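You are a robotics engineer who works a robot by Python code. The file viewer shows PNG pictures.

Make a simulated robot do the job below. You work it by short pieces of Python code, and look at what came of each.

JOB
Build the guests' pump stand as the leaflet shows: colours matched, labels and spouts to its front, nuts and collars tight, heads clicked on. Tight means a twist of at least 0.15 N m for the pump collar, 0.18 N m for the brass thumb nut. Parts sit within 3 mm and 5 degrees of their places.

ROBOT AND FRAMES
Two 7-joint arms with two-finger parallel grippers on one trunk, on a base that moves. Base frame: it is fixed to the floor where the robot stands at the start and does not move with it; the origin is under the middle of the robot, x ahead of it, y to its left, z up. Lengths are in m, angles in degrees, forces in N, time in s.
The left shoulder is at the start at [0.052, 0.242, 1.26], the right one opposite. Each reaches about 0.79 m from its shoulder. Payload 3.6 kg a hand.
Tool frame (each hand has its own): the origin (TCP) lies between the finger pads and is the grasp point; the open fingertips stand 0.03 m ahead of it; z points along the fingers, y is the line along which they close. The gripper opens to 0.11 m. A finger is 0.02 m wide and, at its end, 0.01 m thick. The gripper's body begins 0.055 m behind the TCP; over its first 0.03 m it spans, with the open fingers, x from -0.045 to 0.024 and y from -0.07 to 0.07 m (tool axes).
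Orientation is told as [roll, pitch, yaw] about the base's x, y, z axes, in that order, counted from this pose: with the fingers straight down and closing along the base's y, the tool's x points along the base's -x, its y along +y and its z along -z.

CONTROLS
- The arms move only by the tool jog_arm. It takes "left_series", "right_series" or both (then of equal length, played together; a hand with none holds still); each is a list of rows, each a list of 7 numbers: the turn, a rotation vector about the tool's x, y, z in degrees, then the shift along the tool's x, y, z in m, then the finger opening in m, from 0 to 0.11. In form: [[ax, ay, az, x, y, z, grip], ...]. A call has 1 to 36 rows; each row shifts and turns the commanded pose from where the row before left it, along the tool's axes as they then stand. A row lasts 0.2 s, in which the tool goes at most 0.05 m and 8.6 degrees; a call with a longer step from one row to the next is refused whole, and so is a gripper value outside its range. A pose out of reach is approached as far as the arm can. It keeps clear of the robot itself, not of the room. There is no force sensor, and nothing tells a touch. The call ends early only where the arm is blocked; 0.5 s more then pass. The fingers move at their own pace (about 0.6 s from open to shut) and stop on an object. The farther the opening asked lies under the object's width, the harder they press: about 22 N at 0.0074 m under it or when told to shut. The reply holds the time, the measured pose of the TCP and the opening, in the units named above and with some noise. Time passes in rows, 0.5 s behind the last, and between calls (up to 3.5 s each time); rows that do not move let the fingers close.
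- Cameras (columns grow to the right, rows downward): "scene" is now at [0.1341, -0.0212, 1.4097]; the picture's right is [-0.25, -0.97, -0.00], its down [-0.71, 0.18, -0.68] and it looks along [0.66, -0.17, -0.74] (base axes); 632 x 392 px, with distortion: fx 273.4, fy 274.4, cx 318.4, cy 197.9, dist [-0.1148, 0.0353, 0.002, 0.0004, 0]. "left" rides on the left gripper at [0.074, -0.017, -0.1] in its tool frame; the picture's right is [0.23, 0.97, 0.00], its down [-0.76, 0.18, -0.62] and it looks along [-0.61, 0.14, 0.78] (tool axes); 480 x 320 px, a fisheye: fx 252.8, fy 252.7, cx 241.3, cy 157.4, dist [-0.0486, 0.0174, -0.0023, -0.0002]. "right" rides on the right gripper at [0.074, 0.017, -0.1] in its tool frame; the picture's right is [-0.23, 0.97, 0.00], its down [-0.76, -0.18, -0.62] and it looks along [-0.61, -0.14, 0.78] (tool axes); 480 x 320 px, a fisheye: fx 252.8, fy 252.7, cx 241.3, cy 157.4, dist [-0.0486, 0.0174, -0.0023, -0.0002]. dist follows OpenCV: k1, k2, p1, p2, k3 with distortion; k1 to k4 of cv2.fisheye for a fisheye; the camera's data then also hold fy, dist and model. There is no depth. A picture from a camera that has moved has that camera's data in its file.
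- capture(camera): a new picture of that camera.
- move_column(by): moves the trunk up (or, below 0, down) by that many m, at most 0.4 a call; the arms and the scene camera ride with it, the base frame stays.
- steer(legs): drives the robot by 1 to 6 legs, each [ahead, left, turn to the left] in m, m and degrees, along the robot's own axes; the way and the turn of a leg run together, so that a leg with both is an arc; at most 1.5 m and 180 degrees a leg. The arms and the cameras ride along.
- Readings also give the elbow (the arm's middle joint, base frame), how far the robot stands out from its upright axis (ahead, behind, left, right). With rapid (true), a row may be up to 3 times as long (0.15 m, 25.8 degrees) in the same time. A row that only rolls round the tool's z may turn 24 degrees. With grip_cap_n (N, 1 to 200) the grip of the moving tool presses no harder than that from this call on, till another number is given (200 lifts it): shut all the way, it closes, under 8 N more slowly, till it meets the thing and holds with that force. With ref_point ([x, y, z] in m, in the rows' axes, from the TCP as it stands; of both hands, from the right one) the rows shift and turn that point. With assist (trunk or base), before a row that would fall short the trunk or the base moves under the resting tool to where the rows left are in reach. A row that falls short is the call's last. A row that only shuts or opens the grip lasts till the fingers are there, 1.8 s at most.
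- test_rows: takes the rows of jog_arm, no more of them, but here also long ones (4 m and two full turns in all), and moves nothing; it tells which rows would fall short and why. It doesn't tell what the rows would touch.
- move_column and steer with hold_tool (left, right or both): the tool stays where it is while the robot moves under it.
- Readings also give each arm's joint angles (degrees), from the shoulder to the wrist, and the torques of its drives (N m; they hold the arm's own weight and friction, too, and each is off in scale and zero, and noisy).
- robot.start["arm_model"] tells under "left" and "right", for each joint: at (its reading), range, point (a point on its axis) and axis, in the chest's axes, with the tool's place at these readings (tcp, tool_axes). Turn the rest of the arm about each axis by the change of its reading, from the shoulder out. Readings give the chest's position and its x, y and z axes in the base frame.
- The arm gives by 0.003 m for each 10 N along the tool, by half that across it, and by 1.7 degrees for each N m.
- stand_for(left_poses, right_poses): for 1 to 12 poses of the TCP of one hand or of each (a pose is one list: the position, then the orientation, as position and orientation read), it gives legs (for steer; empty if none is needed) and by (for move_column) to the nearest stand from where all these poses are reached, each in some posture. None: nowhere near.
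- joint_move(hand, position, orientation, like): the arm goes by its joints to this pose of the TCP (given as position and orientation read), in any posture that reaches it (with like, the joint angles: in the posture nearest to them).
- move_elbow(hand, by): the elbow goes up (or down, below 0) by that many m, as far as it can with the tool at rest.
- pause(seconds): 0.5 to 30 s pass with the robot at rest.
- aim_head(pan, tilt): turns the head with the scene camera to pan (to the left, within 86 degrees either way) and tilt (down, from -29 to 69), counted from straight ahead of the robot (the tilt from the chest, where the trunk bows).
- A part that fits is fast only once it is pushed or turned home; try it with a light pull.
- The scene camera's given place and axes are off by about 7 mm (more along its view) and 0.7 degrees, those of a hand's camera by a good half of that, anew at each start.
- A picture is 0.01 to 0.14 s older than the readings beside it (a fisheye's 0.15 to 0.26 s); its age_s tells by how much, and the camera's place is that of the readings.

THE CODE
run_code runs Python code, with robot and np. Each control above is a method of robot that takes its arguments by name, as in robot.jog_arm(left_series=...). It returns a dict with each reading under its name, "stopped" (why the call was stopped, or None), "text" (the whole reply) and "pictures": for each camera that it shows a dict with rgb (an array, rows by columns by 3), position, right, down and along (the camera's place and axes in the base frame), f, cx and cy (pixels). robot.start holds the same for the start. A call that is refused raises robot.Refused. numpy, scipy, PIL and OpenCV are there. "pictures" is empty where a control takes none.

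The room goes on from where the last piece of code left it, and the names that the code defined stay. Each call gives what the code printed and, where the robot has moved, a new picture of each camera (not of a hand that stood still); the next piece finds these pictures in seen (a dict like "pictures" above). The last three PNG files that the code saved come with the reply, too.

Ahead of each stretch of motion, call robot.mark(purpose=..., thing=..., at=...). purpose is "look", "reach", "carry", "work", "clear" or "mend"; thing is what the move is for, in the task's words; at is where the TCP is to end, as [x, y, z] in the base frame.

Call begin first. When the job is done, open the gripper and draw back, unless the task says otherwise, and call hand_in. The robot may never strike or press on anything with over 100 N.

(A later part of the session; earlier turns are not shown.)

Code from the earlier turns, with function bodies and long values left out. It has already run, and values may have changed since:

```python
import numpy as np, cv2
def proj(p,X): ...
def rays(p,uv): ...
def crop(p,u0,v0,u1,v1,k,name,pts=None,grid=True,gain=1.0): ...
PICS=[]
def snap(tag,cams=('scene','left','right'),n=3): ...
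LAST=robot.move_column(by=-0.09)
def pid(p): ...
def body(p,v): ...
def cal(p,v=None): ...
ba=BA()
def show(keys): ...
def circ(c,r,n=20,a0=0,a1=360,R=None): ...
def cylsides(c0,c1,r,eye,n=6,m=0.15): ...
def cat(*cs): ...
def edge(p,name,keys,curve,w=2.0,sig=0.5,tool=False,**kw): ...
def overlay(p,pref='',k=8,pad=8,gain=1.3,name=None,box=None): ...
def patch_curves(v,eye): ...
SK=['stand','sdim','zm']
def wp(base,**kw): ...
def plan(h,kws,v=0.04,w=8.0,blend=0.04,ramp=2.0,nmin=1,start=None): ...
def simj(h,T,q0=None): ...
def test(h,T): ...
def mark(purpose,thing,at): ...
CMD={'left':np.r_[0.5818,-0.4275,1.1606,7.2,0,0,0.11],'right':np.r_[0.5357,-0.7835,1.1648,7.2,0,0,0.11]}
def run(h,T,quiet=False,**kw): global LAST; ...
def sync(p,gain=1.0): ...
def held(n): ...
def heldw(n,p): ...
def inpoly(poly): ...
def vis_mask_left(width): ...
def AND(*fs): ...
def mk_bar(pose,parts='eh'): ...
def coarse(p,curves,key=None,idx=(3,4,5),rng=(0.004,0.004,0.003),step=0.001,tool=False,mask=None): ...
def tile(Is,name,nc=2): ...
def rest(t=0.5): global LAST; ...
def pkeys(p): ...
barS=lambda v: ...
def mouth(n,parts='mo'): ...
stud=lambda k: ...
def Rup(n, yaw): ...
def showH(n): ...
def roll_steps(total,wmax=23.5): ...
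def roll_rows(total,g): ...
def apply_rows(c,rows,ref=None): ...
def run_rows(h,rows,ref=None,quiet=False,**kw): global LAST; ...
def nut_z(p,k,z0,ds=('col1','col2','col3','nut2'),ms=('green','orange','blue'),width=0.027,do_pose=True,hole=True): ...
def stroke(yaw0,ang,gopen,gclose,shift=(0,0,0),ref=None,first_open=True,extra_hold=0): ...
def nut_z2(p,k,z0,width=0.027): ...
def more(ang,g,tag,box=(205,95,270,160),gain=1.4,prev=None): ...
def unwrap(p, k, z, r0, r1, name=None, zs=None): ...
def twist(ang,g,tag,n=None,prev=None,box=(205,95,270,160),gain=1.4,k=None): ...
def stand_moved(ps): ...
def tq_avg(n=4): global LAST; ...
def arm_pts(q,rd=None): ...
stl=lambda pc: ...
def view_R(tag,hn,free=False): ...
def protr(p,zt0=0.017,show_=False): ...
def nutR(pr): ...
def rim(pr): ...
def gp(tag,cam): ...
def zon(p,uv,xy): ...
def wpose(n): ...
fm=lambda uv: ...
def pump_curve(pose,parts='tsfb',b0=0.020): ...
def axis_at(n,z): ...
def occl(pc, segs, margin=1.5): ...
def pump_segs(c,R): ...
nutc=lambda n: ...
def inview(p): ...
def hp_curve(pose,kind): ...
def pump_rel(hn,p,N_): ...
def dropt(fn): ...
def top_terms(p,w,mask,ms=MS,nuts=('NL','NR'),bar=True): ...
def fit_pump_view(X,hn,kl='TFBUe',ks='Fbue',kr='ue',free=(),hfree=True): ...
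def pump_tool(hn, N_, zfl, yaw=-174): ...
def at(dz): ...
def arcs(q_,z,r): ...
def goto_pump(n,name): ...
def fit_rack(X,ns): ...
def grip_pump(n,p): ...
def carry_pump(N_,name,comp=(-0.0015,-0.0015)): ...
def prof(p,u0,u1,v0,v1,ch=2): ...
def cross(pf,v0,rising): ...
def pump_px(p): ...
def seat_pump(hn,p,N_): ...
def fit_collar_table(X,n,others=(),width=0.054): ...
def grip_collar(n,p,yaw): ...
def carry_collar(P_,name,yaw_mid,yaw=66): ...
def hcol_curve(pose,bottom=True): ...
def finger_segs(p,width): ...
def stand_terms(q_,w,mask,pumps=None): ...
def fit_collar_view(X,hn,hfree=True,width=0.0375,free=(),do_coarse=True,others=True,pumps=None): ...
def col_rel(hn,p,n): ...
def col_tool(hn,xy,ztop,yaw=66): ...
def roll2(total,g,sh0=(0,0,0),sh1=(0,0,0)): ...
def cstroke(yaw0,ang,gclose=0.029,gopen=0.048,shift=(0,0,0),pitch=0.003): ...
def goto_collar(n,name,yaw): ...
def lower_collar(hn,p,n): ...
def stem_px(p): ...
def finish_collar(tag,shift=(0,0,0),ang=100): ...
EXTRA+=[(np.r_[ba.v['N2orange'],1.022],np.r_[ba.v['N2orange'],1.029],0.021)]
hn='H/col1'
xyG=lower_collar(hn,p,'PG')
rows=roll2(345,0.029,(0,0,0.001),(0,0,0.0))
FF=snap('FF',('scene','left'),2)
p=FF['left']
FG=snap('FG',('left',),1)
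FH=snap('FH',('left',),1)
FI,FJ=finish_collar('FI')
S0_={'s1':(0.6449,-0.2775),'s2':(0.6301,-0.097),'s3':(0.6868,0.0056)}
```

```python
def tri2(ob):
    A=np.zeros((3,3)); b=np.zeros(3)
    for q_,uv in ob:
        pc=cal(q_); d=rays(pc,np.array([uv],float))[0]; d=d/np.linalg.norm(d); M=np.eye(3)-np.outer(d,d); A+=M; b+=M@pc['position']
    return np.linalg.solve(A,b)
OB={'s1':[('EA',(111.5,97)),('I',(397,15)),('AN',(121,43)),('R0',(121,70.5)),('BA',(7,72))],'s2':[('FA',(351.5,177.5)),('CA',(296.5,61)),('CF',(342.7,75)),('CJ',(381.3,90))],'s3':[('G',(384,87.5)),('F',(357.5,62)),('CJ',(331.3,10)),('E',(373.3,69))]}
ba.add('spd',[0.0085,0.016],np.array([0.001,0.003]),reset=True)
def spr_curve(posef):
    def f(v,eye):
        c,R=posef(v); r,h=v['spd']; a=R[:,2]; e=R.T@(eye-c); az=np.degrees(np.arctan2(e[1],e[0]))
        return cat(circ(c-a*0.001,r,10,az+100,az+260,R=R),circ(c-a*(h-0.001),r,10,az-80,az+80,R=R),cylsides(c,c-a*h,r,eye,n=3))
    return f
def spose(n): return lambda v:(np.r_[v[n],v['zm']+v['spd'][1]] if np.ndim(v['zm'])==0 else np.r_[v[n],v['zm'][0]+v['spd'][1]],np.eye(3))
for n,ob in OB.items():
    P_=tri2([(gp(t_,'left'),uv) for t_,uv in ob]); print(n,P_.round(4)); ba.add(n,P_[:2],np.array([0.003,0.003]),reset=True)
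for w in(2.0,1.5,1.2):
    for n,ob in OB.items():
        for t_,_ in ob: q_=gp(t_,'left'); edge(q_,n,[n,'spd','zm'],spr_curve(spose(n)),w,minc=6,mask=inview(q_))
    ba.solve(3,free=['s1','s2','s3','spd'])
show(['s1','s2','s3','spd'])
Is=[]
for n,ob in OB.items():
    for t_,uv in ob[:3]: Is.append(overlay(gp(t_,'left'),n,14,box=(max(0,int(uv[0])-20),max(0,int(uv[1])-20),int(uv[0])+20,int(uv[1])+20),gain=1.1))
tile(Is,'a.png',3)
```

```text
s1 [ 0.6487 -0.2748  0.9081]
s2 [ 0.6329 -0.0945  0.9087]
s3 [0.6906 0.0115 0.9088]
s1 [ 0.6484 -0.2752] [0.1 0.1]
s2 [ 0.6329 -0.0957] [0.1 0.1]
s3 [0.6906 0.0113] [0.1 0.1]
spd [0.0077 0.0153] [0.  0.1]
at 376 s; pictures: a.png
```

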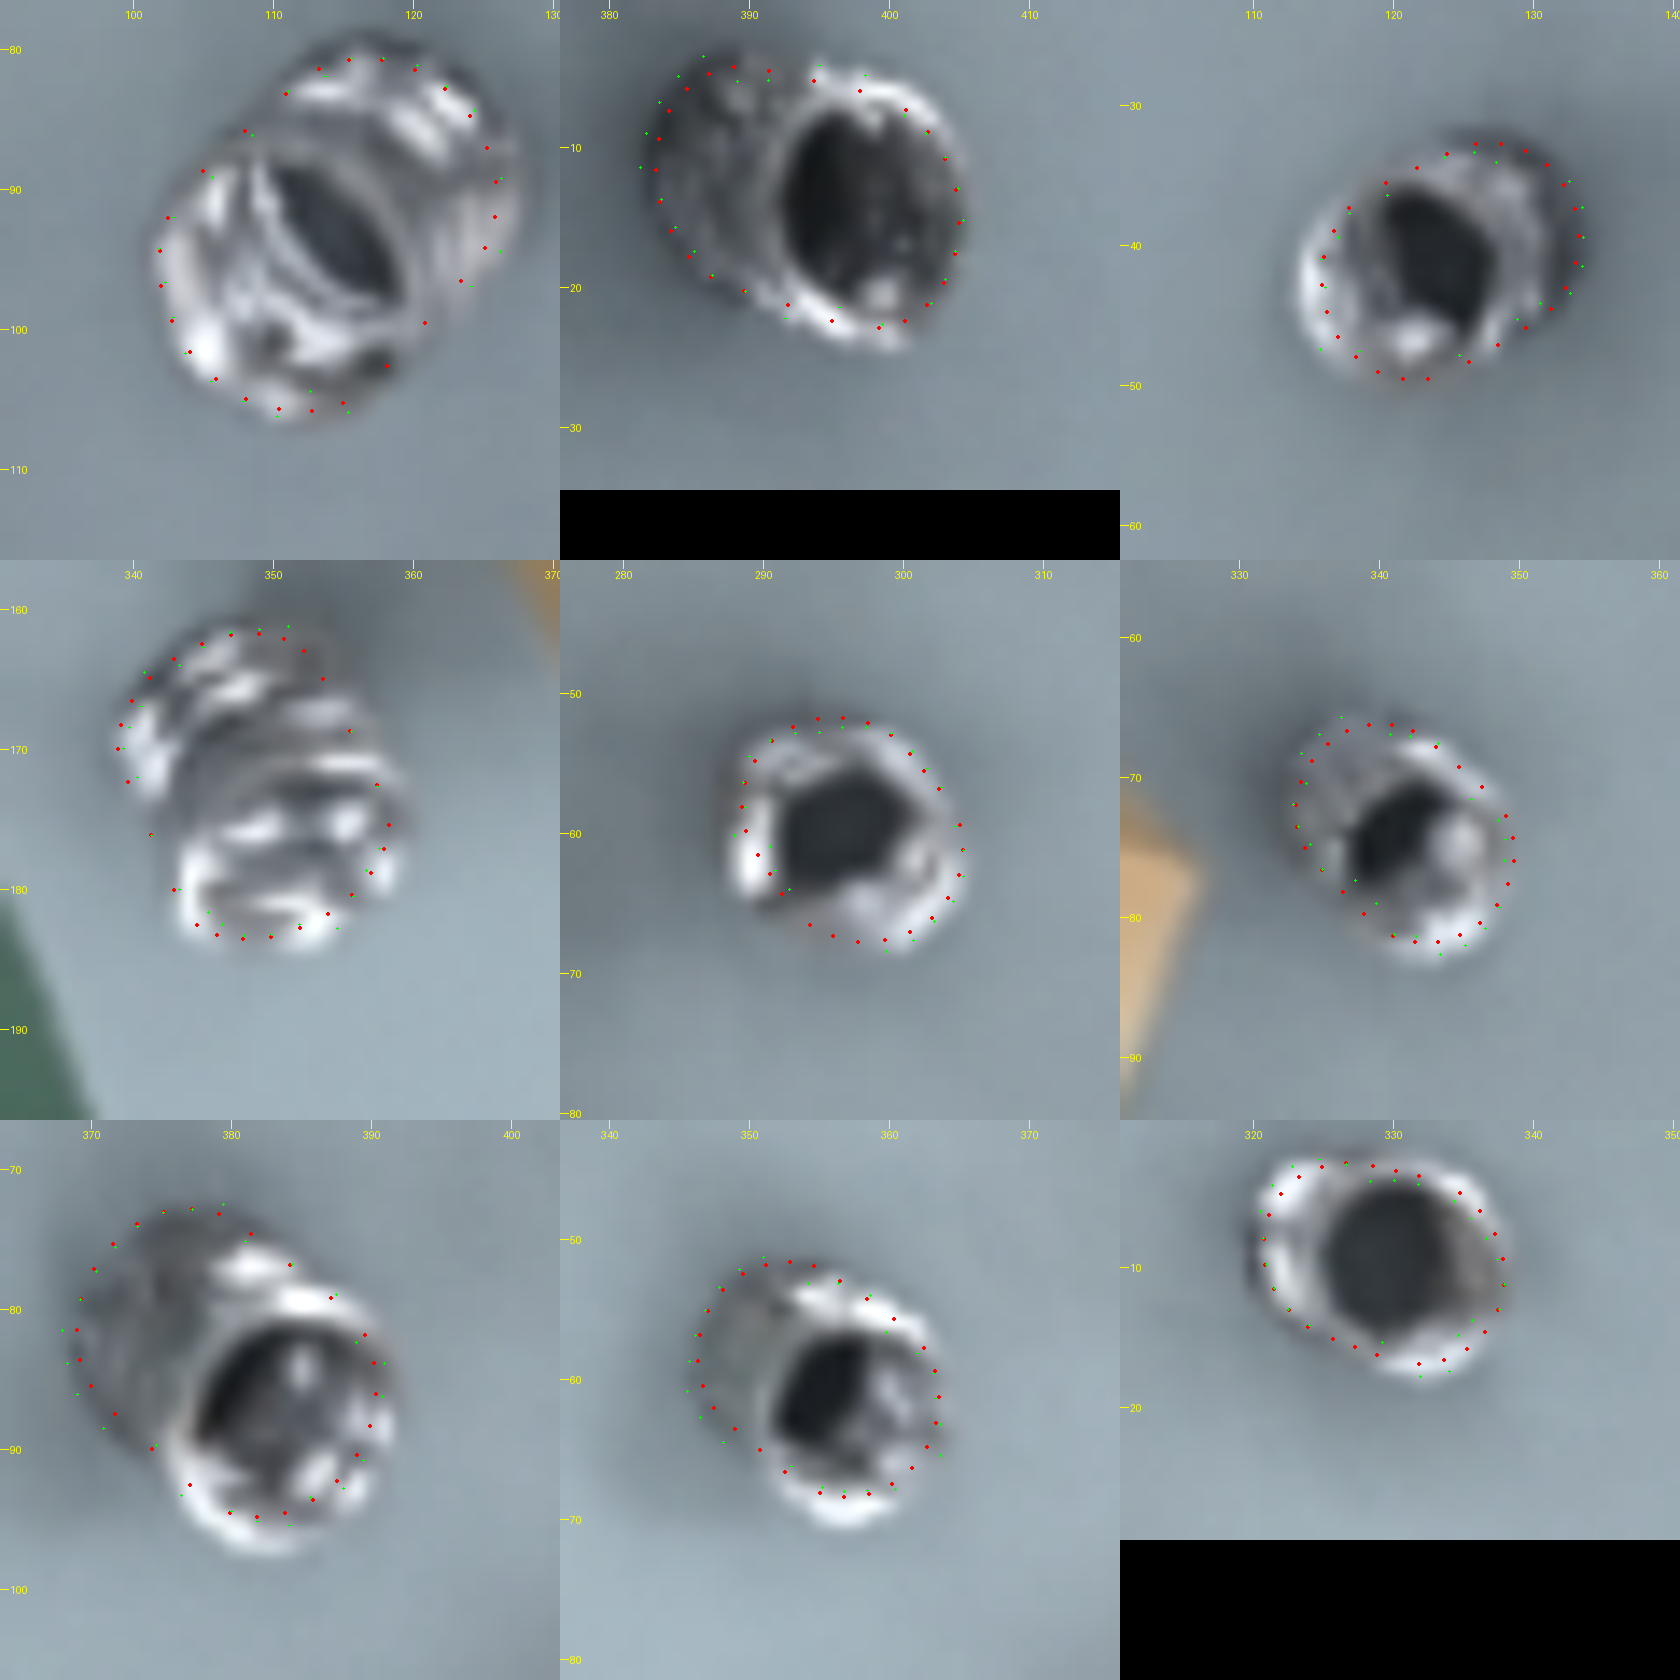

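```python
ba.v['spd'][:]=[0.0081,0.016]
def goto_low(xy,yaw,gopen,g,zpre=0.960,zup=1.114,ztr=1.085):
    st=wp(CMD['left'],g=gopen); y0=st[3]
    kws=[dict(z=zup),dict(p=[xy[0],xy[1],ztr],yaw=y0+(yaw-y0)*0.8,pitch=0,roll=0,g=g),dict(z=zpre,yaw=yaw)]
    T=np.vstack([st,plan('left',kws,start=st,v=0.044,w=8.2,blend=0.025)])
    qs,_=simj('left',np.vstack([T,wp(T[-1],z=0.9265)])); print(len(T),test('left',T),qs[-1].round(0),arm_pts(qs[-1])[[3,4,5]].round(3).tolist()); print(T[:,[0,1,2,3,6]].round(3))
    return T
EXTRA+=[(np.r_[ba.v['N2green'],1.022],np.r_[ba.v['N2green'],1.029],0.021)]; BARE=[]
T=goto_low(ba.v['s1'],-174,0.050,0.032)
mark('reach','first spring',[*ba.v['s1'],0.9265])
run('left',T); rest()
GA=snap('GA',('scene','left'),3); p=GA['left']; pkeys(p)
tile([crop(p,205,70,275,135,13,None,gain=1.1,pts=proj(cal(p),spr_curve(spose('s1'))(ba.v,cal(p)['position'])[0])),crop(GA['scene'],280,250,530,392,4,None,gain=1.2)],'a.png',2)
```

```text
11 every row is in reach [  89.   34.  -86.   99.  116. -109.  -81.] [[0.471, -0.047, 1.124], [0.544, -0.109, 1.118], [0.648, -0.275, 1.116]]
[[   0.55    -0.392    1.047 -172.5      0.05 ]
 [   0.55    -0.392    1.058 -172.5      0.05 ]
 [   0.55    -0.392    1.088 -172.5      0.05 ]
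 [   0.567   -0.372    1.109 -172.708    0.047]
 [   0.593   -0.341    1.101 -173.025    0.042]
 [   0.619   -0.31     1.094 -173.341    0.037]
 [   0.644   -0.281    1.081 -173.655    0.033]
 [   0.648   -0.275    1.042 -173.803    0.032]
 [   0.648   -0.275    1.001 -173.902    0.032]
 [   0.648   -0.275    0.97  -173.975    0.032]
 [   0.648   -0.275    0.96  -174.       0.032]]
t378.7 left cmd [ 0.6484 -0.2752  0.96  ] [-174.    0.    0.] err mm [-1.8  0.7  0.2] deg [ 0.1 -0.1  0. ] w 0.0322 stop None
    q [93.8, 34.5, -86.4, 100.5, 121.8, -111.3, -79.1] tq [15.37, -2.3, 5.62, 0.37, 0.01, 0.0, 0.29] chest z 1.1738 elb [0.4719, -0.042, 1.146]
t379.2 left cmd [ 0.6484 -0.2752  0.96  ] [-174.    0.    0.] err mm [-1.8  0.8  0.4] deg [ 0.1 -0.2  0. ] w 0.0322 stop None
    q [93.8, 34.5, -86.4, 100.5, 121.8, -111.3, -79.1] tq [15.23, -2.76, 5.29, 0.28, 0.09, 0.04, 0.28] chest z 1.1738 elb [0.4719, -0.042, 1.146]
at 379 s; pictures: scene, left, a.png
```

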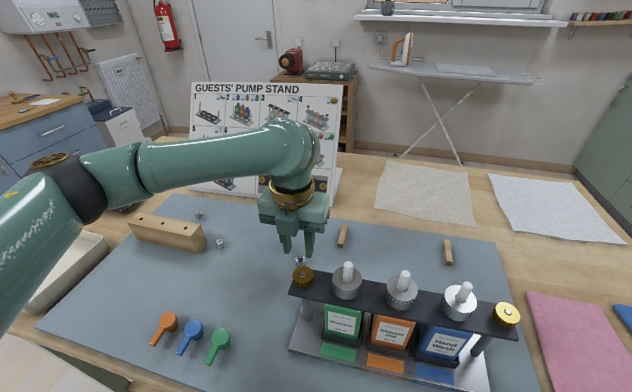

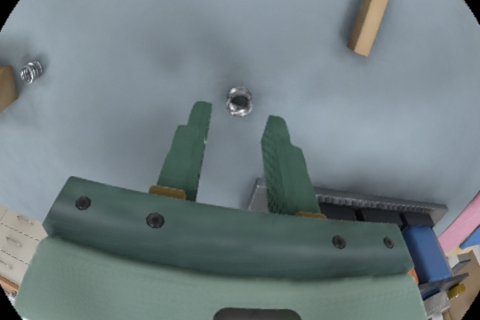

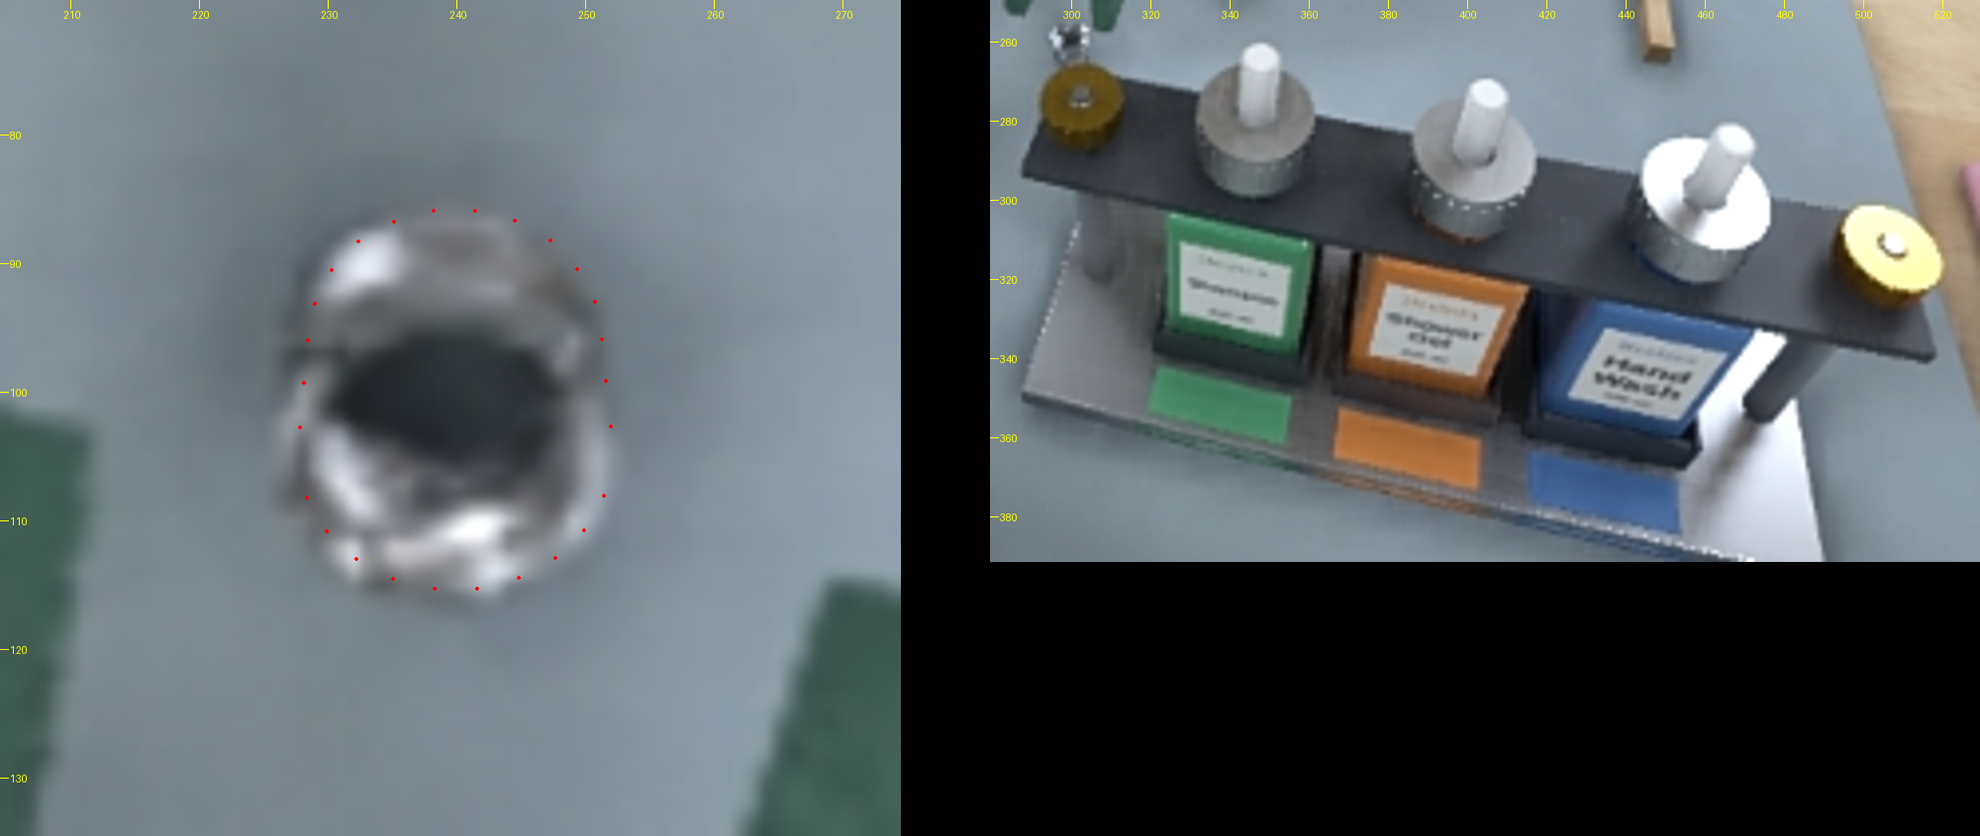

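```python
ba.v['spd'][:]=[0.0085,0.016]
def fit_spring_table(p,n):
    pkeys(p); coarse(p,[spr_curve(spose(n))],rng=(0.003,0.003,0.0),step=0.0005)
    for w in(1.5,1.2):
        edge(p,n,[n,'spd','zm'],spr_curve(spose(n)),w,minc=6); ba.solve(3,free=['n/'+pid(p)])
    show(['n/'+pid(p)]); t,R=body(p,ba.v); print('tcp',t,'spring in tool',(R.T@(spose(n)(ba.v)[0]-t)*1000).round(1))
def grip_spring(n,p,yaw):
    sync(p); c_=ba.v[n]
    T=plan('left',[dict(p=[c_[0],c_[1],0.943],yaw=yaw,pitch=0,roll=0),dict(z=0.9268,g=0.028)],v=0.015,blend=0.008)
    T=np.vstack([T,wp(T[-1],g=0.012)]); run('left',T); rest()
fit_spring_table(p,'s1'); I0=overlay(p,'',13,box=(205,70,275,135),gain=1.1)
grip_spring('s1',p,-174)
GB=snap('GB',('scene','left'),3)
tile([I0,crop(GB['left'],205,90,275,160,13,None,gain=1.3)],'a.png',2)
```

```text
coarse n/GA:left [-1.   0.5 -0. ]
n/GA:left [ 0.0096 -0.0099  0.0005] [-0.1468  0.5316  0.9735] +- [0.1 0.1 0.1] [0.3 0.2 0.6]
tcp [ 0.6463 -0.2736  0.9609] spring in tool [ 1.8  1.9 51. ]
sync mm [-2.2  1.7  0.9] deg(y,p,r) [ 0.07  0.2  -0.05]
t381.2 left cmd [ 0.6484 -0.2752  0.9268] [-174.    0.    0.] err mm [ 0.4 -1.4 -3. ] deg [ 0.   0.  -0.3] w 0.0167 stop None
    q [89.1, 33.6, -86.5, 98.9, 116.1, -108.4, -81.5] tq [14.25, -2.94, 5.26, 0.16, 0.03, -0.04, 0.25] chest z 1.1738 elb [0.472, -0.0451, 1.1244]
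t381.7 left cmd [ 0.6484 -0.2752  0.9268] [-174.    0.    0.] err mm [ 0.4 -1.4 -3. ] deg [ 0.   0.  -0.3] w 0.0167 stop None
    q [89.1, 33.6, -86.5, 98.9, 116.1, -108.5, -81.5] tq [14.78, -2.52, 5.15, 0.72, 0.01, 0.03, 0.24] chest z 1.1738 elb [0.4737, -0.0491, 1.1246]
at 382 s; pictures: scene, left, a.png
```

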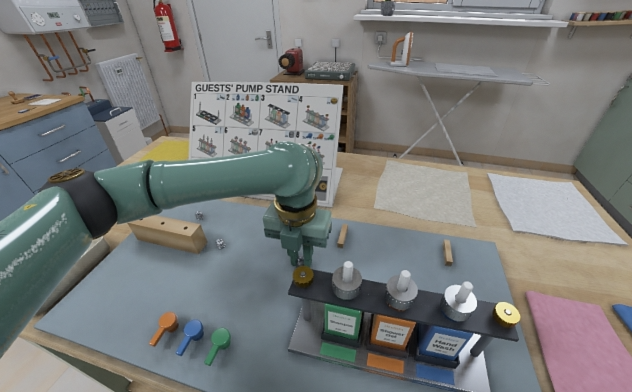

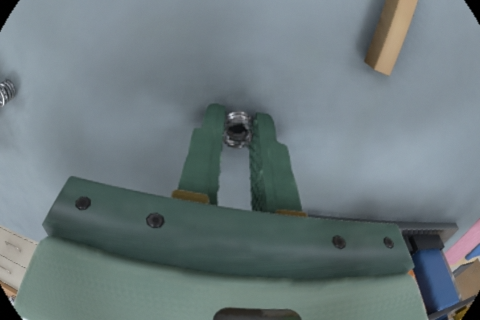

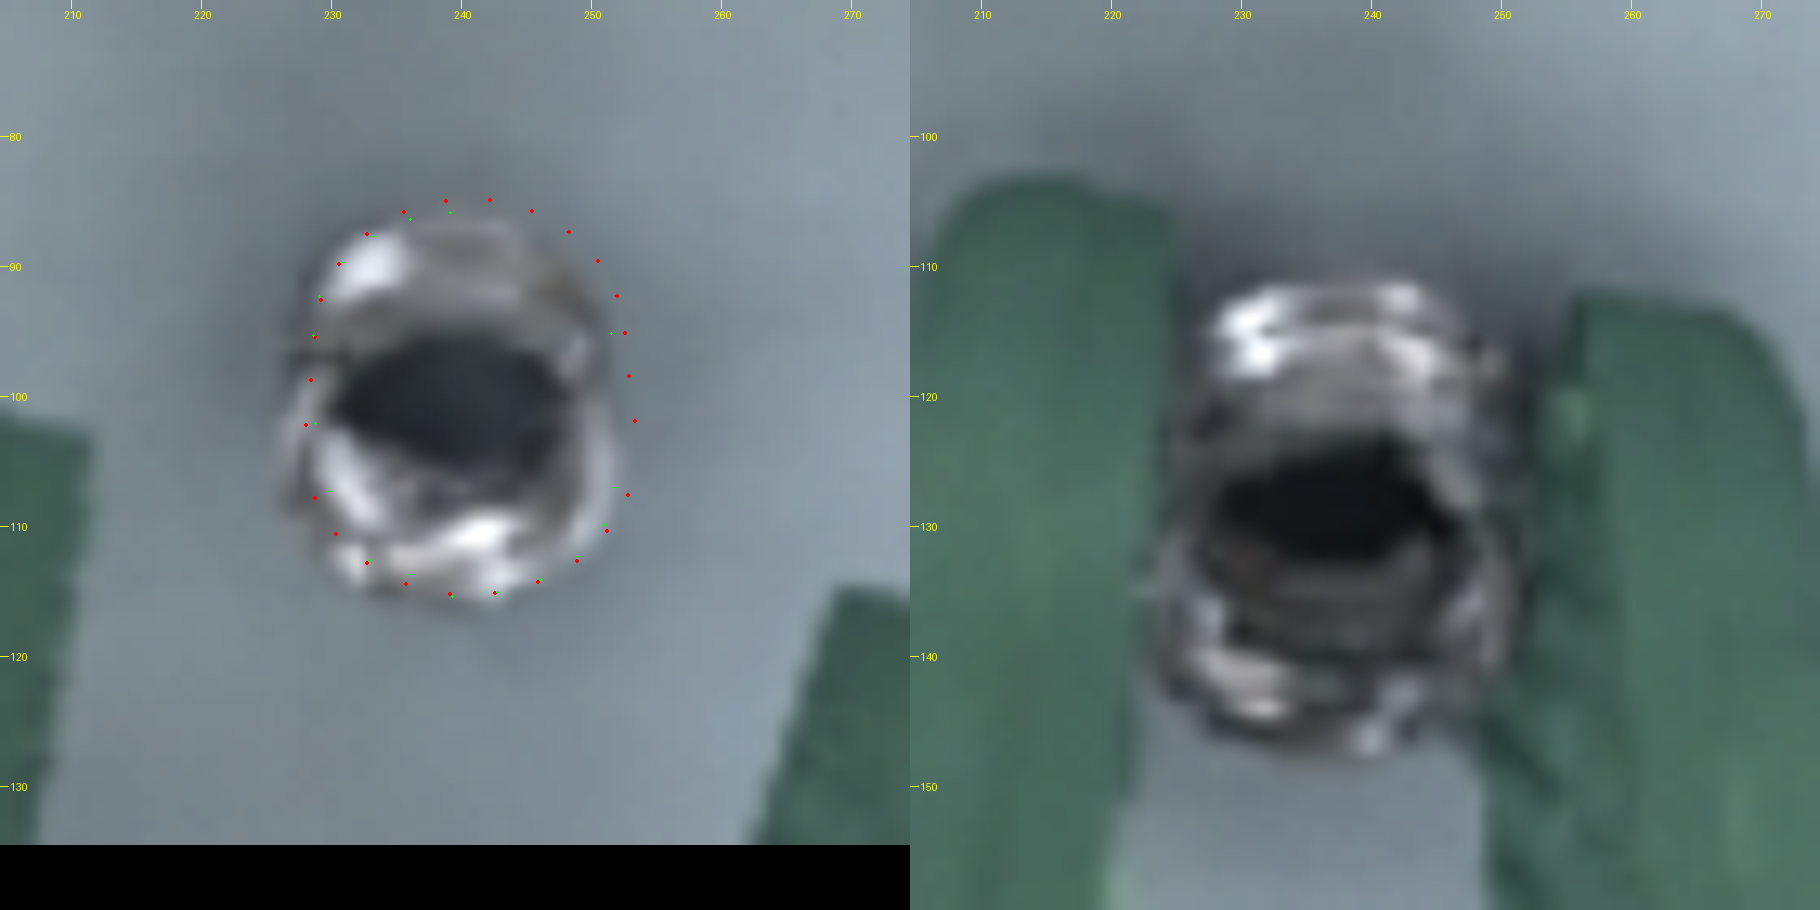

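```python
def carry_small(P_,name,yaw=-174,zstop=1.099,zend=1.067,ztr=1.108):
    y0=CMD['left'][3]
    kws=[dict(z=ztr-0.004,yaw=y0+(yaw-y0)*0.3),dict(p=[P_[0],P_[1],ztr],yaw=yaw),dict(z=zstop)]
    T=plan('left',kws,v=0.042,w=8.3,blend=0.02)
    print(len(T),test('left',T)); mark('carry',name,[P_[0],P_[1],zend]); return T
T=carry_small(ba.v['PB'][3:],'first spring'); print(T[:,:3].round(3).tolist())
run('left',T); rest()
GC=snap('GC',('scene','left','right'),3)
tile([crop(GC['left'],190,50,290,160,9,None,gain=1.2),crop(GC['scene'],430,240,520,335,10,None,gain=1.2),crop(GC['right'],420,55,480,130,12,None,gain=1.2)],'a.png',2)
```

```text
13 every row is in reach
[[0.648, -0.275, 0.937], [0.648, -0.275, 0.968], [0.648, -0.275, 1.008], [0.648, -0.275, 1.049], [0.648, -0.276, 1.09], [0.638, -0.307, 1.104], [0.625, -0.346, 1.105], [0.612, -0.385, 1.106], [0.599, -0.423, 1.106], [0.587, -0.462, 1.107], [0.574, -0.501, 1.107], [0.564, -0.53, 1.107], [0.563, -0.534, 1.099]]
t384.7 left cmd [ 0.563  -0.5338  1.099 ] [-174.    0.    0.] err mm [-1.  -1.6  0. ] deg [-0.   0.1 -0.3] w 0.0167 stop None
    q [118.9, -5.5, -88.1, 87.3, 145.5, -110.8, -52.2] tq [12.47, 0.0, 5.02, -1.92, -0.02, 0.07, 0.19] chest z 1.1738 elb [0.5164, -0.2507, 1.2762]
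t385.2 left cmd [ 0.563  -0.5338  1.099 ] [-174.    0.    0.] err mm [-1.  -1.6  0.1] deg [ 0.   0.  -0.3] w 0.0167 stop None
    q [118.9, -5.4, -88.0, 87.3, 145.5, -110.8, -52.2] tq [13.07, 0.3, 5.04, -2.33, 0.08, -0.02, 0.25] chest z 1.1738 elb [0.5164, -0.2507, 1.2762]
at 385 s; pictures: scene, left, a.png
```

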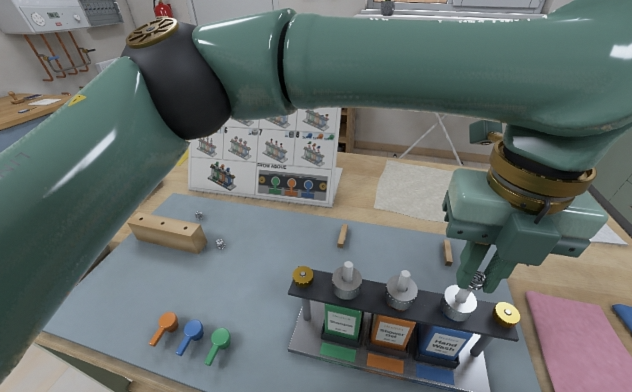

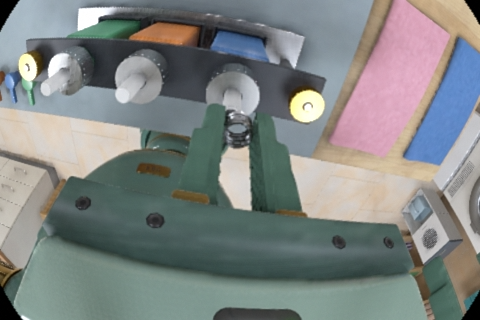

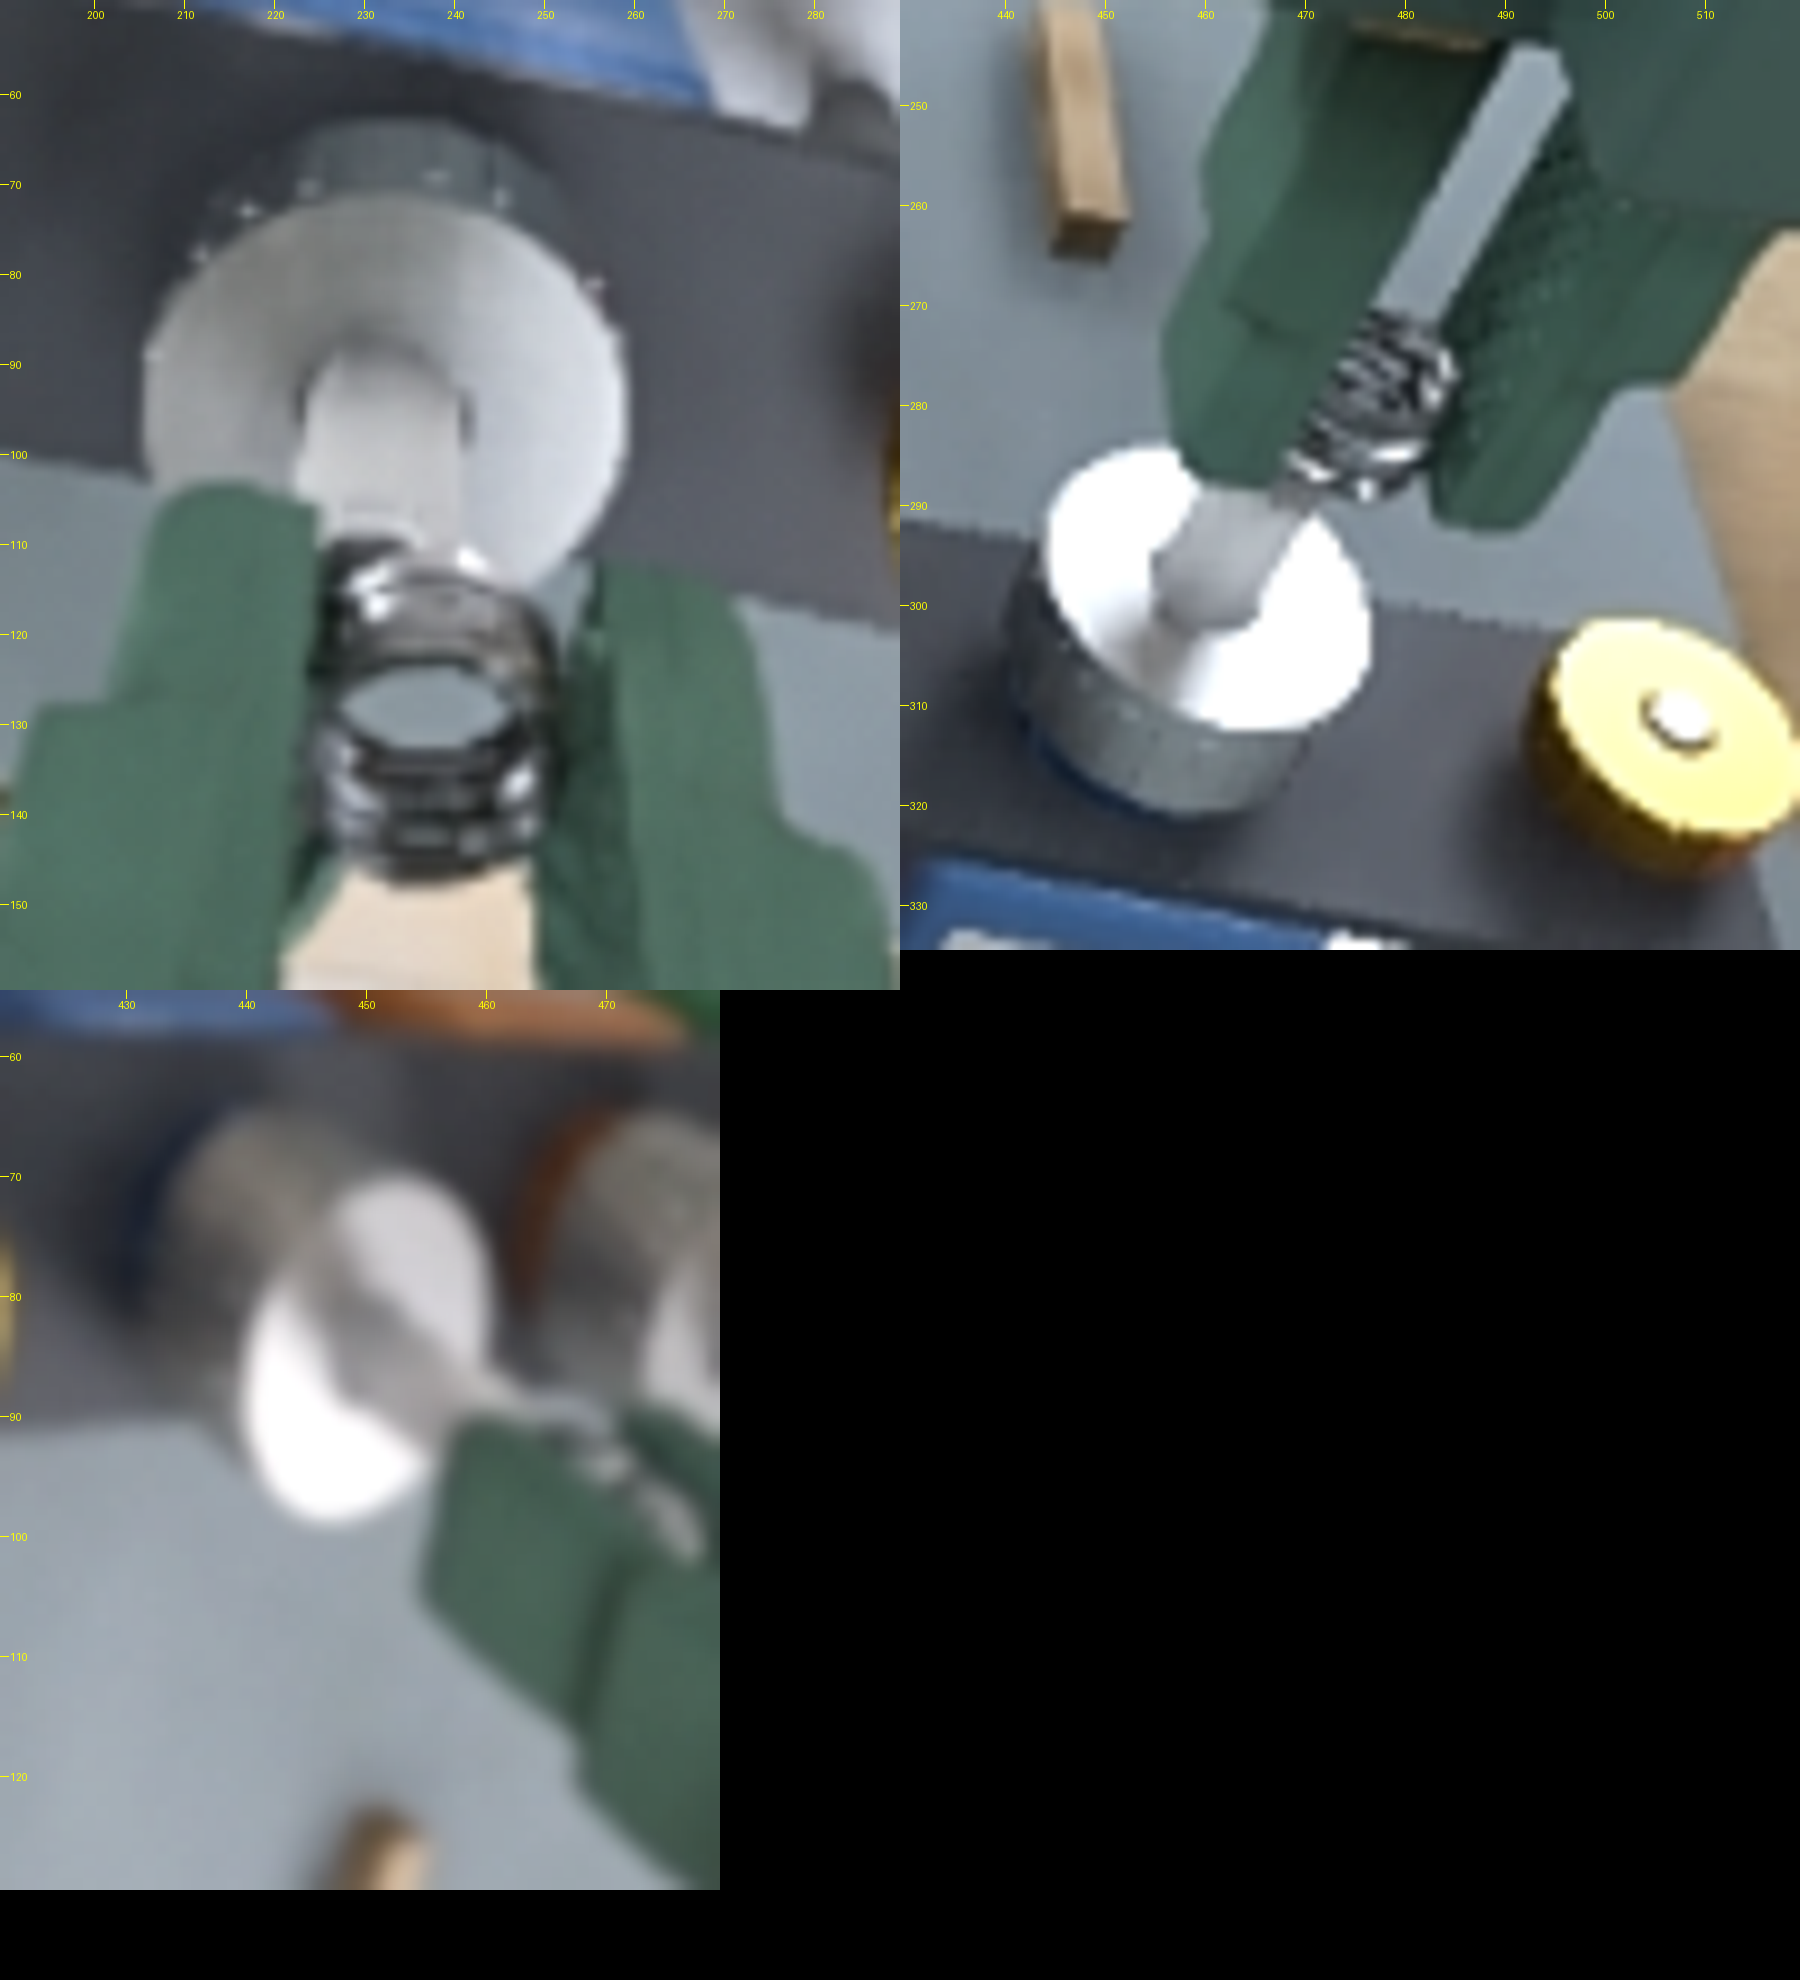

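```python
COL={'G':'2green','O':'2orange','B':'2blue'}
for k_,m in COL.items():
    ba.add('K'+k_,np.r_[ba.v['N'+m],1.035],np.array([0.001,0.001,0.0003]),reset=True)
    ba.add('T'+k_,np.r_[ba.v['N'+m],1.0616],np.array([0.0015,0.0015,0.0003]),reset=True)
STEMS=['G','O','B']; SPR=[]   # stems in view / springs placed
def colc(k_): return lambda v,eye:circ(v['K'+k_],0.019,28)
def stemc(k_,low=0.018):
    def f(v,eye):
        c=v['T'+k_]; b=np.r_[0.5*(v['K'+k_][:2]+c[:2]),c[2]-0.026]; e=eye-c; az=np.degrees(np.arctan2(e[1],e[0]))
        return cat(circ(c-[0,0,0.0005],0.0056,9,az+80,az+280),cylsides(c-[0,0,0.001],c+(b-c)*low/0.026,0.0056,eye,n=5))
    return f
def stand_segs():
    o=[]
    for k_ in COL:
        K=ba.v['K'+k_]; o+=[(K-[0,0,0.013],K-[0,0,0.006],0.021),(K,ba.v['T'+k_],0.0085 if k_ in SPR else 0.006)]
    return o+list(HEADSEG)
HEADSEG=[]
def stand_terms2(q_,w,mask):
    mk_=AND(mask,inview(q_)); pc=cal(q_); sg=stand_segs()
    for n in('NL','NR'): edge(q_,'n'+n,[n],nutc(n),w,mask=AND(mk_,occl(pc,sg)))
    edge(q_,'bar',['barS','pdim'],mk_bar(barS,'e'),w,mask=AND(mk_,occl(pc,sg+[(ba.v[n]-[0,0,0.008],ba.v[n],0.014) for n in('NL','NR')])))
    if pc['position'][0]<0.56: edge(q_,'patch',SK+['patch'],patch_curves,w,chroma=True,mask=AND(mk_,occl(pc,sg)))
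    for k_ in COL:
        edge(q_,'K'+k_,['K'+k_],colc(k_),w,mask=AND(mk_,occl(pc,[s_ for s_ in sg if s_[2]!=0.021])),minc=10)
        if k_ in STEMS: edge(q_,'T'+k_,['T'+k_,'K'+k_],stemc(k_,0.008 if k_ in SPR else 0.018),w,mask=mk_,minc=8)
def hand_mask(q_,p,width,extra=()):
    if q_['cam']=='left': return AND(vis_mask_left(width),occl(cal(q_),list(extra)))
    m=occl(cal(q_),finger_segs(p,width)+list(extra),0.8)
    return AND(m,inpoly([(340,5),(478,5),(478,130),(340,130)])) if q_['cam']=='right' else m
p=GC['left']
sets=[(GC,0.0167),(FJ,0.0372)]
for X_,_ in sets+[(GA,0)]:
    for q_ in X_.values(): pkeys(q_)
coarse(p,[nutc('NL'),nutc('NR'),colc('G'),colc('O'),colc('B')],rng=(0.003,0.003,0.002),mask=vis_mask_left(0.0167))
coarse(FJ['left'],[nutc('NL'),nutc('NR'),colc('O'),colc('B')],rng=(0.003,0.003,0.002),mask=vis_mask_left(0.037))
fr=['K'+k_ for k_ in COL]+['T'+k_ for k_ in COL]+['n/'+pid(q_) for X_,_ in sets for q_ in X_.values()]+['n/GA:scene']
for w in(1.8,1.4,1.1):
    for X_,wd in sets:
        t,Rt=body(X_['left'],ba.v); ex=[(t+Rt@[0,0,0.016],t+Rt@[0,0,0.028],0.009)] if wd<0.02 else []
        for q_ in X_.values(): stand_terms2(q_,w,hand_mask(q_,X_['left'],wd,ex))
    stand_terms2(GA['scene'],w,lambda uv:np.ones(len(uv),bool))
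    ba.solve(3,free=fr)
show(fr)
tile([overlay(p,'',5,box=(10,30,340,160),gain=1.1),overlay(FJ['left'],'',5,box=(110,50,460,220),gain=1.1),overlay(GA['scene'],'',7,box=(285,250,525,345),gain=1.1)],'a.png',1)
```

```text
coarse n/GC:left [ 1. -1.  1.]
coarse n/FI2:left [ 1. -2.  0.]
KG [ 0.5486 -0.3933  1.0349] [0.1 0.1 0.1]
KO [ 0.5567 -0.4624  1.0349] [0.1 0.1 0.1]
KB [ 0.5632 -0.5327  1.0349] [0.1 0.1 0.1]
TG [ 0.5483 -0.3938  1.0624] [0.1 0.1 0.1]
TO [ 0.5572 -0.4616  1.0623] [0.1 0.1 0.1]
TB [ 0.563  -0.5327  1.0626] [0.1 0.1 0.2]
n/GC:scene [-0.0649  0.0557 -0.0007] [ 0.5864 -0.2134  0.8185] +- [0.05 0.05 0.05] [0.4 0.4 0.3]
n/GC:left [ 0.0805 -0.032  -0.0106] [ 0.8082 -1.3772  0.4817] +- [0.06 0.09 0.04] [0.1 0.1 0.2]
n/GC:right [-0.0618  0.1079  0.0783] [ 0.4418 -0.6987 -0.1152] +- [0.07 0.08 0.07] [0.4 0.4 0.5]
n/FI2:scene [-0.0595  0.0275 -0.0087] [ 0.4082 -0.2479  0.7512] +- [0.05 0.06 0.05] [0.4 0.4 0.3]
n/FI2:left [ 0.1091 -0.0645  0.1339] [ 0.9878 -1.4776  0.0912] +- [0.05 0.09 0.04] [0.1 0.1 0.1]
n/GA:scene [-0.0572  0.0472 -0.0048] [ 0.5116 -0.2921  0.8389] +- [0.05 0.05 0.05] [0.4 0.4 0.3]
at 385 s; pictures: a.png
```

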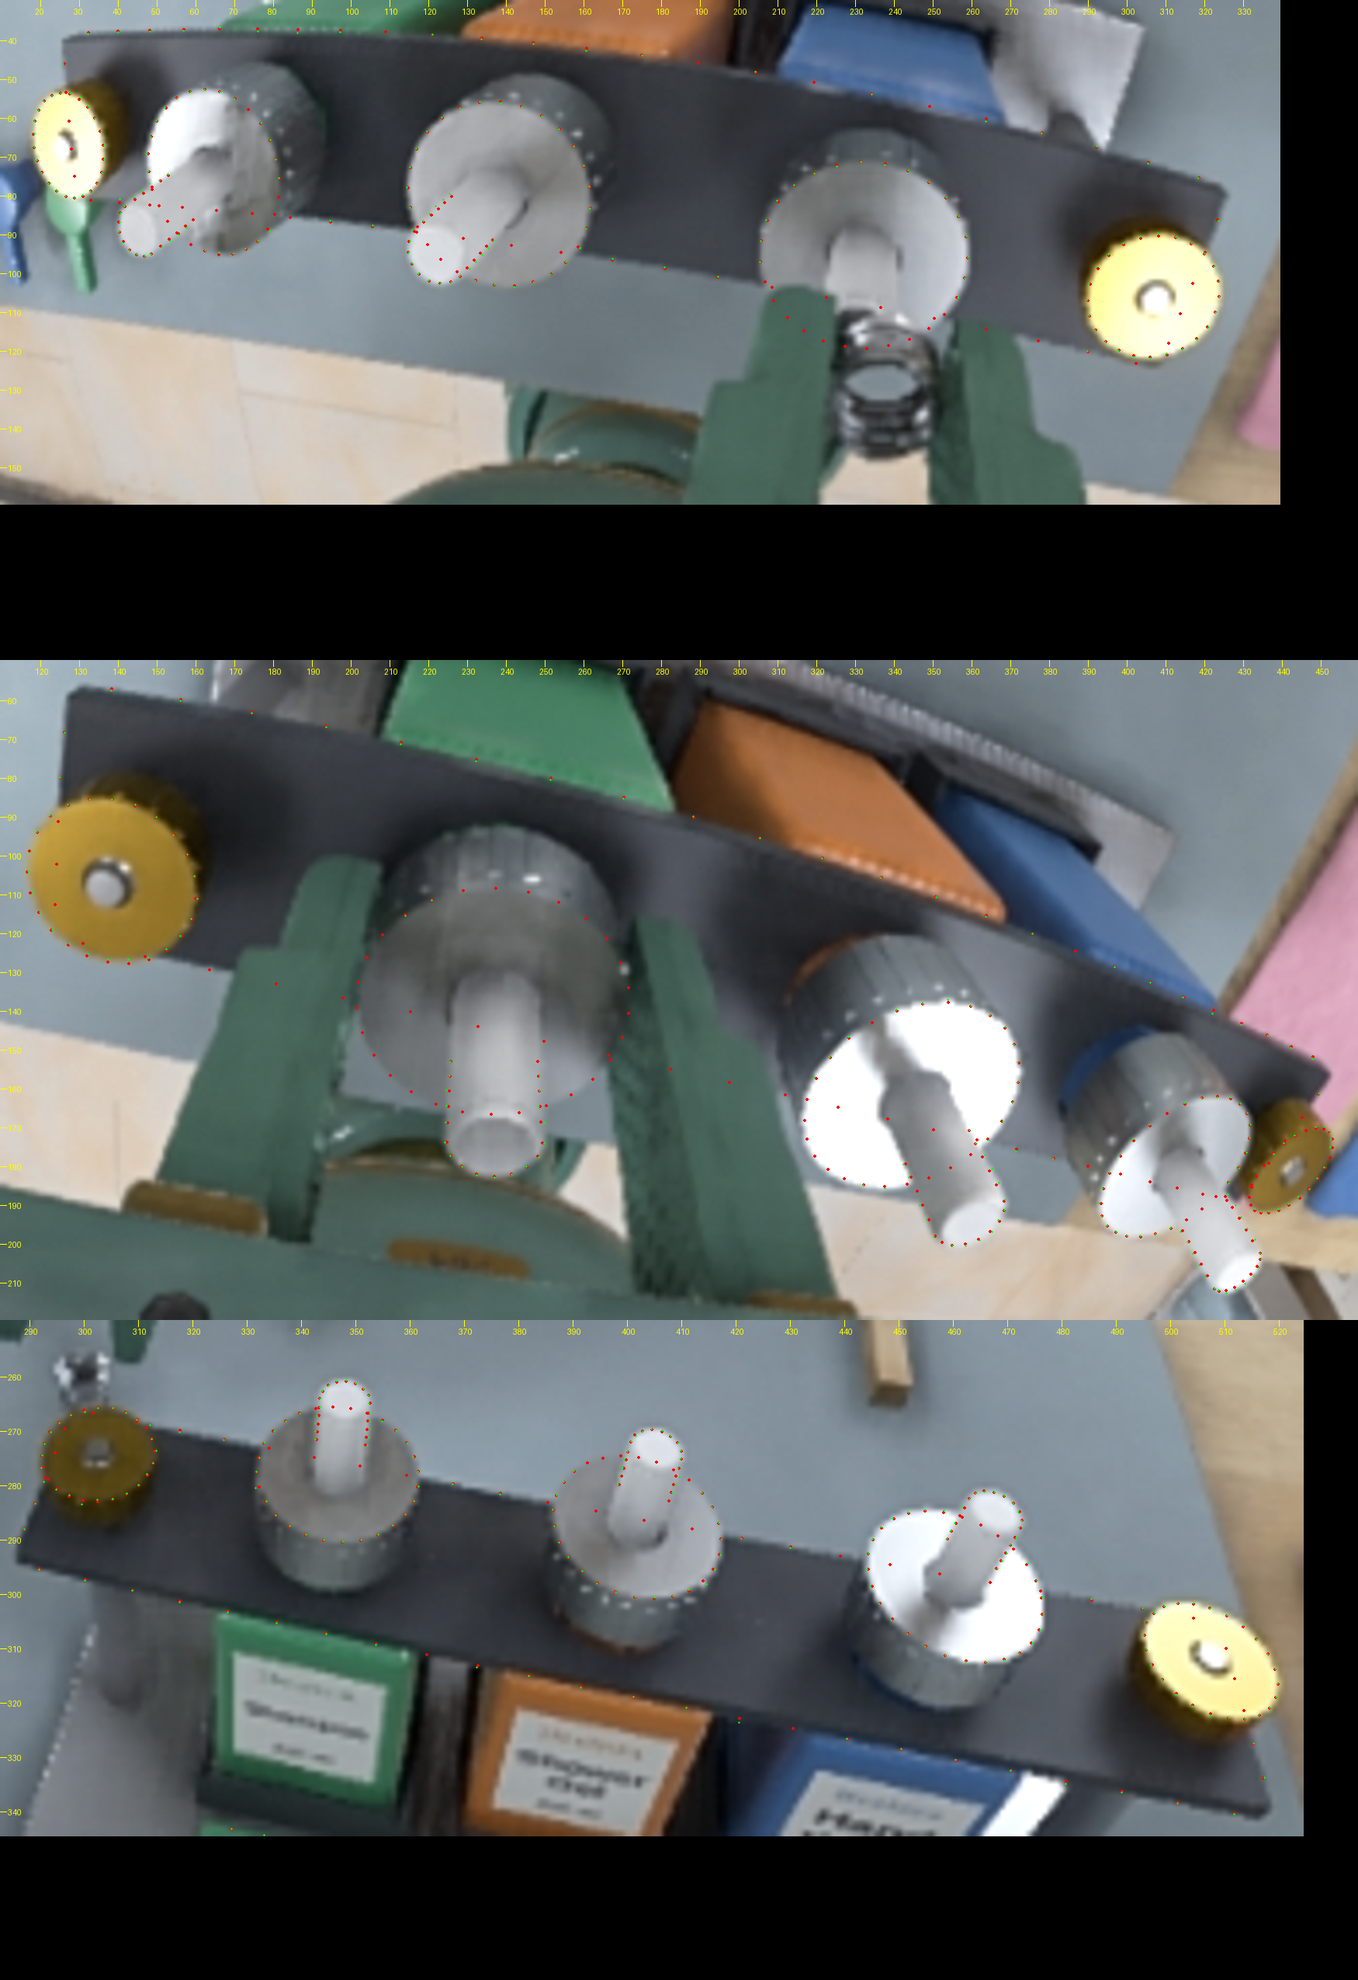

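```python
ba.add('spd2',[0.0084,0.016,0.0064],np.array([0.0002,0.001,0.0004]),reset=True)
def hspr_curve(pose,kind='TBL'):
    def f(v,eye):
        c,R=pose(v); r,h,ri=v['spd2']; a=R[:,2]; e=R.T@(eye-c); az=np.degrees(np.arctan2(e[1],e[0])); o=[]
        if 'T' in kind: o.append(circ(c-a*0.001,r,7,az+140,az+220,R=R))
        if 'B' in kind: o.append(circ(c-a*(h-0.001),r,7,az-45,az+45,R=R))
        if 'L' in kind: o+=[circ(c-a*0.001,ri,7,az-45,az+45,R=R),circ(c-a*(h-0.001),ri,7,az+135,az+225,R=R)]
        return cat(*o)
    return f
def fit_spring_view(X,hn,k_,z0=0.015,free=(),first=True):
    p=X['left']; ps=X['scene']; pkeys(p); pkeys(ps)
    ba.add(hn,[0,0,0,0,0,z0],np.r_[np.radians([0.3,0.7,0.01]),0.002,0.0004,0.001],reset=True)
    coarse(p,[hspr_curve(held(hn),'TL')],key=hn,idx=(3,),rng=(0.003,),step=0.00025,tool=True)
    if first: coarse(p,[nutc('NL'),nutc('NR'),colc('G'),colc('O'),colc('B')],rng=(0.003,0.003,0.002),mask=vis_mask_left(0.0167))
    fr=['n/'+pid(p),'n/'+pid(ps),hn]+list(free)
    for w in(1.5,1.1):
        t,Rt=body(p,ba.v); ex=[(t+Rt@[0,0,0.016],t+Rt@[0,0,0.028],0.009)]
        for q_ in(p,ps): stand_terms2(q_,w,hand_mask(q_,p,0.0167,ex))
        edge(p,'hs',[hn,'spd2'],hspr_curve(held(hn),'TL'),w,tool=True,minc=8)
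        edge(ps,'hs',[hn,'spd2']+pkeys(p),hspr_curve(heldw(hn,p),'B'),w,minc=8,mask=occl(cal(ps),finger_segs(p,0.0167),0.3))
        ba.solve(3,free=fr)
    show([k for k in fr if k!=hn]); showH(hn)
    c,R=heldw(hn,p)(ba.v); b=c-R[:,2]*ba.v['spd2'][1]; print('spring bottom - stem top mm',((b-ba.v['T'+k_])*1000).round(2),'tilt',np.degrees(R[:2,2]).round(2))
    u=proj(cal(ps),c)[0]
    tile([overlay(p,'',10,box=(200,65,275,160),gain=1.2),crop(ps,int(u[0])-25,int(u[1])-15,int(u[0])+20,int(u[1])+35,18,None,gain=1.3,pts=proj(cal(ps),cat(circ(c,0.0084,16,R=R),circ(b,0.0084,16,R=R))[0]))],'a.png',2)
hn='H/s1'; fit_spring_view(GC,hn,'B',z0=0.0148,free=('spd2',),first=False)
```

```text
coarse H/s1 [0.]
n/GC:left [ 0.0807 -0.0288 -0.0125] [ 0.811  -1.3843  0.4908] +- [0.05 0.08 0.03] [0.1 0.1 0.1]
n/GC:scene [-0.0677  0.0535 -0.0037] [ 0.5639 -0.1714  0.8223] +- [0.05 0.05 0.05] [0.4 0.4 0.3]
spd2 [0.0085 0.0154 0.007 ] [0.2 0.5 0.2]
H/s1 deg [ 0.05 -0.31  0.  ] mm [ 0.78 -0.18 14.07]
spring bottom - stem top mm [ 0.4  -3.93  7.12] tilt [ 0.31 -0.05]
at 385 s; pictures: a.png
```

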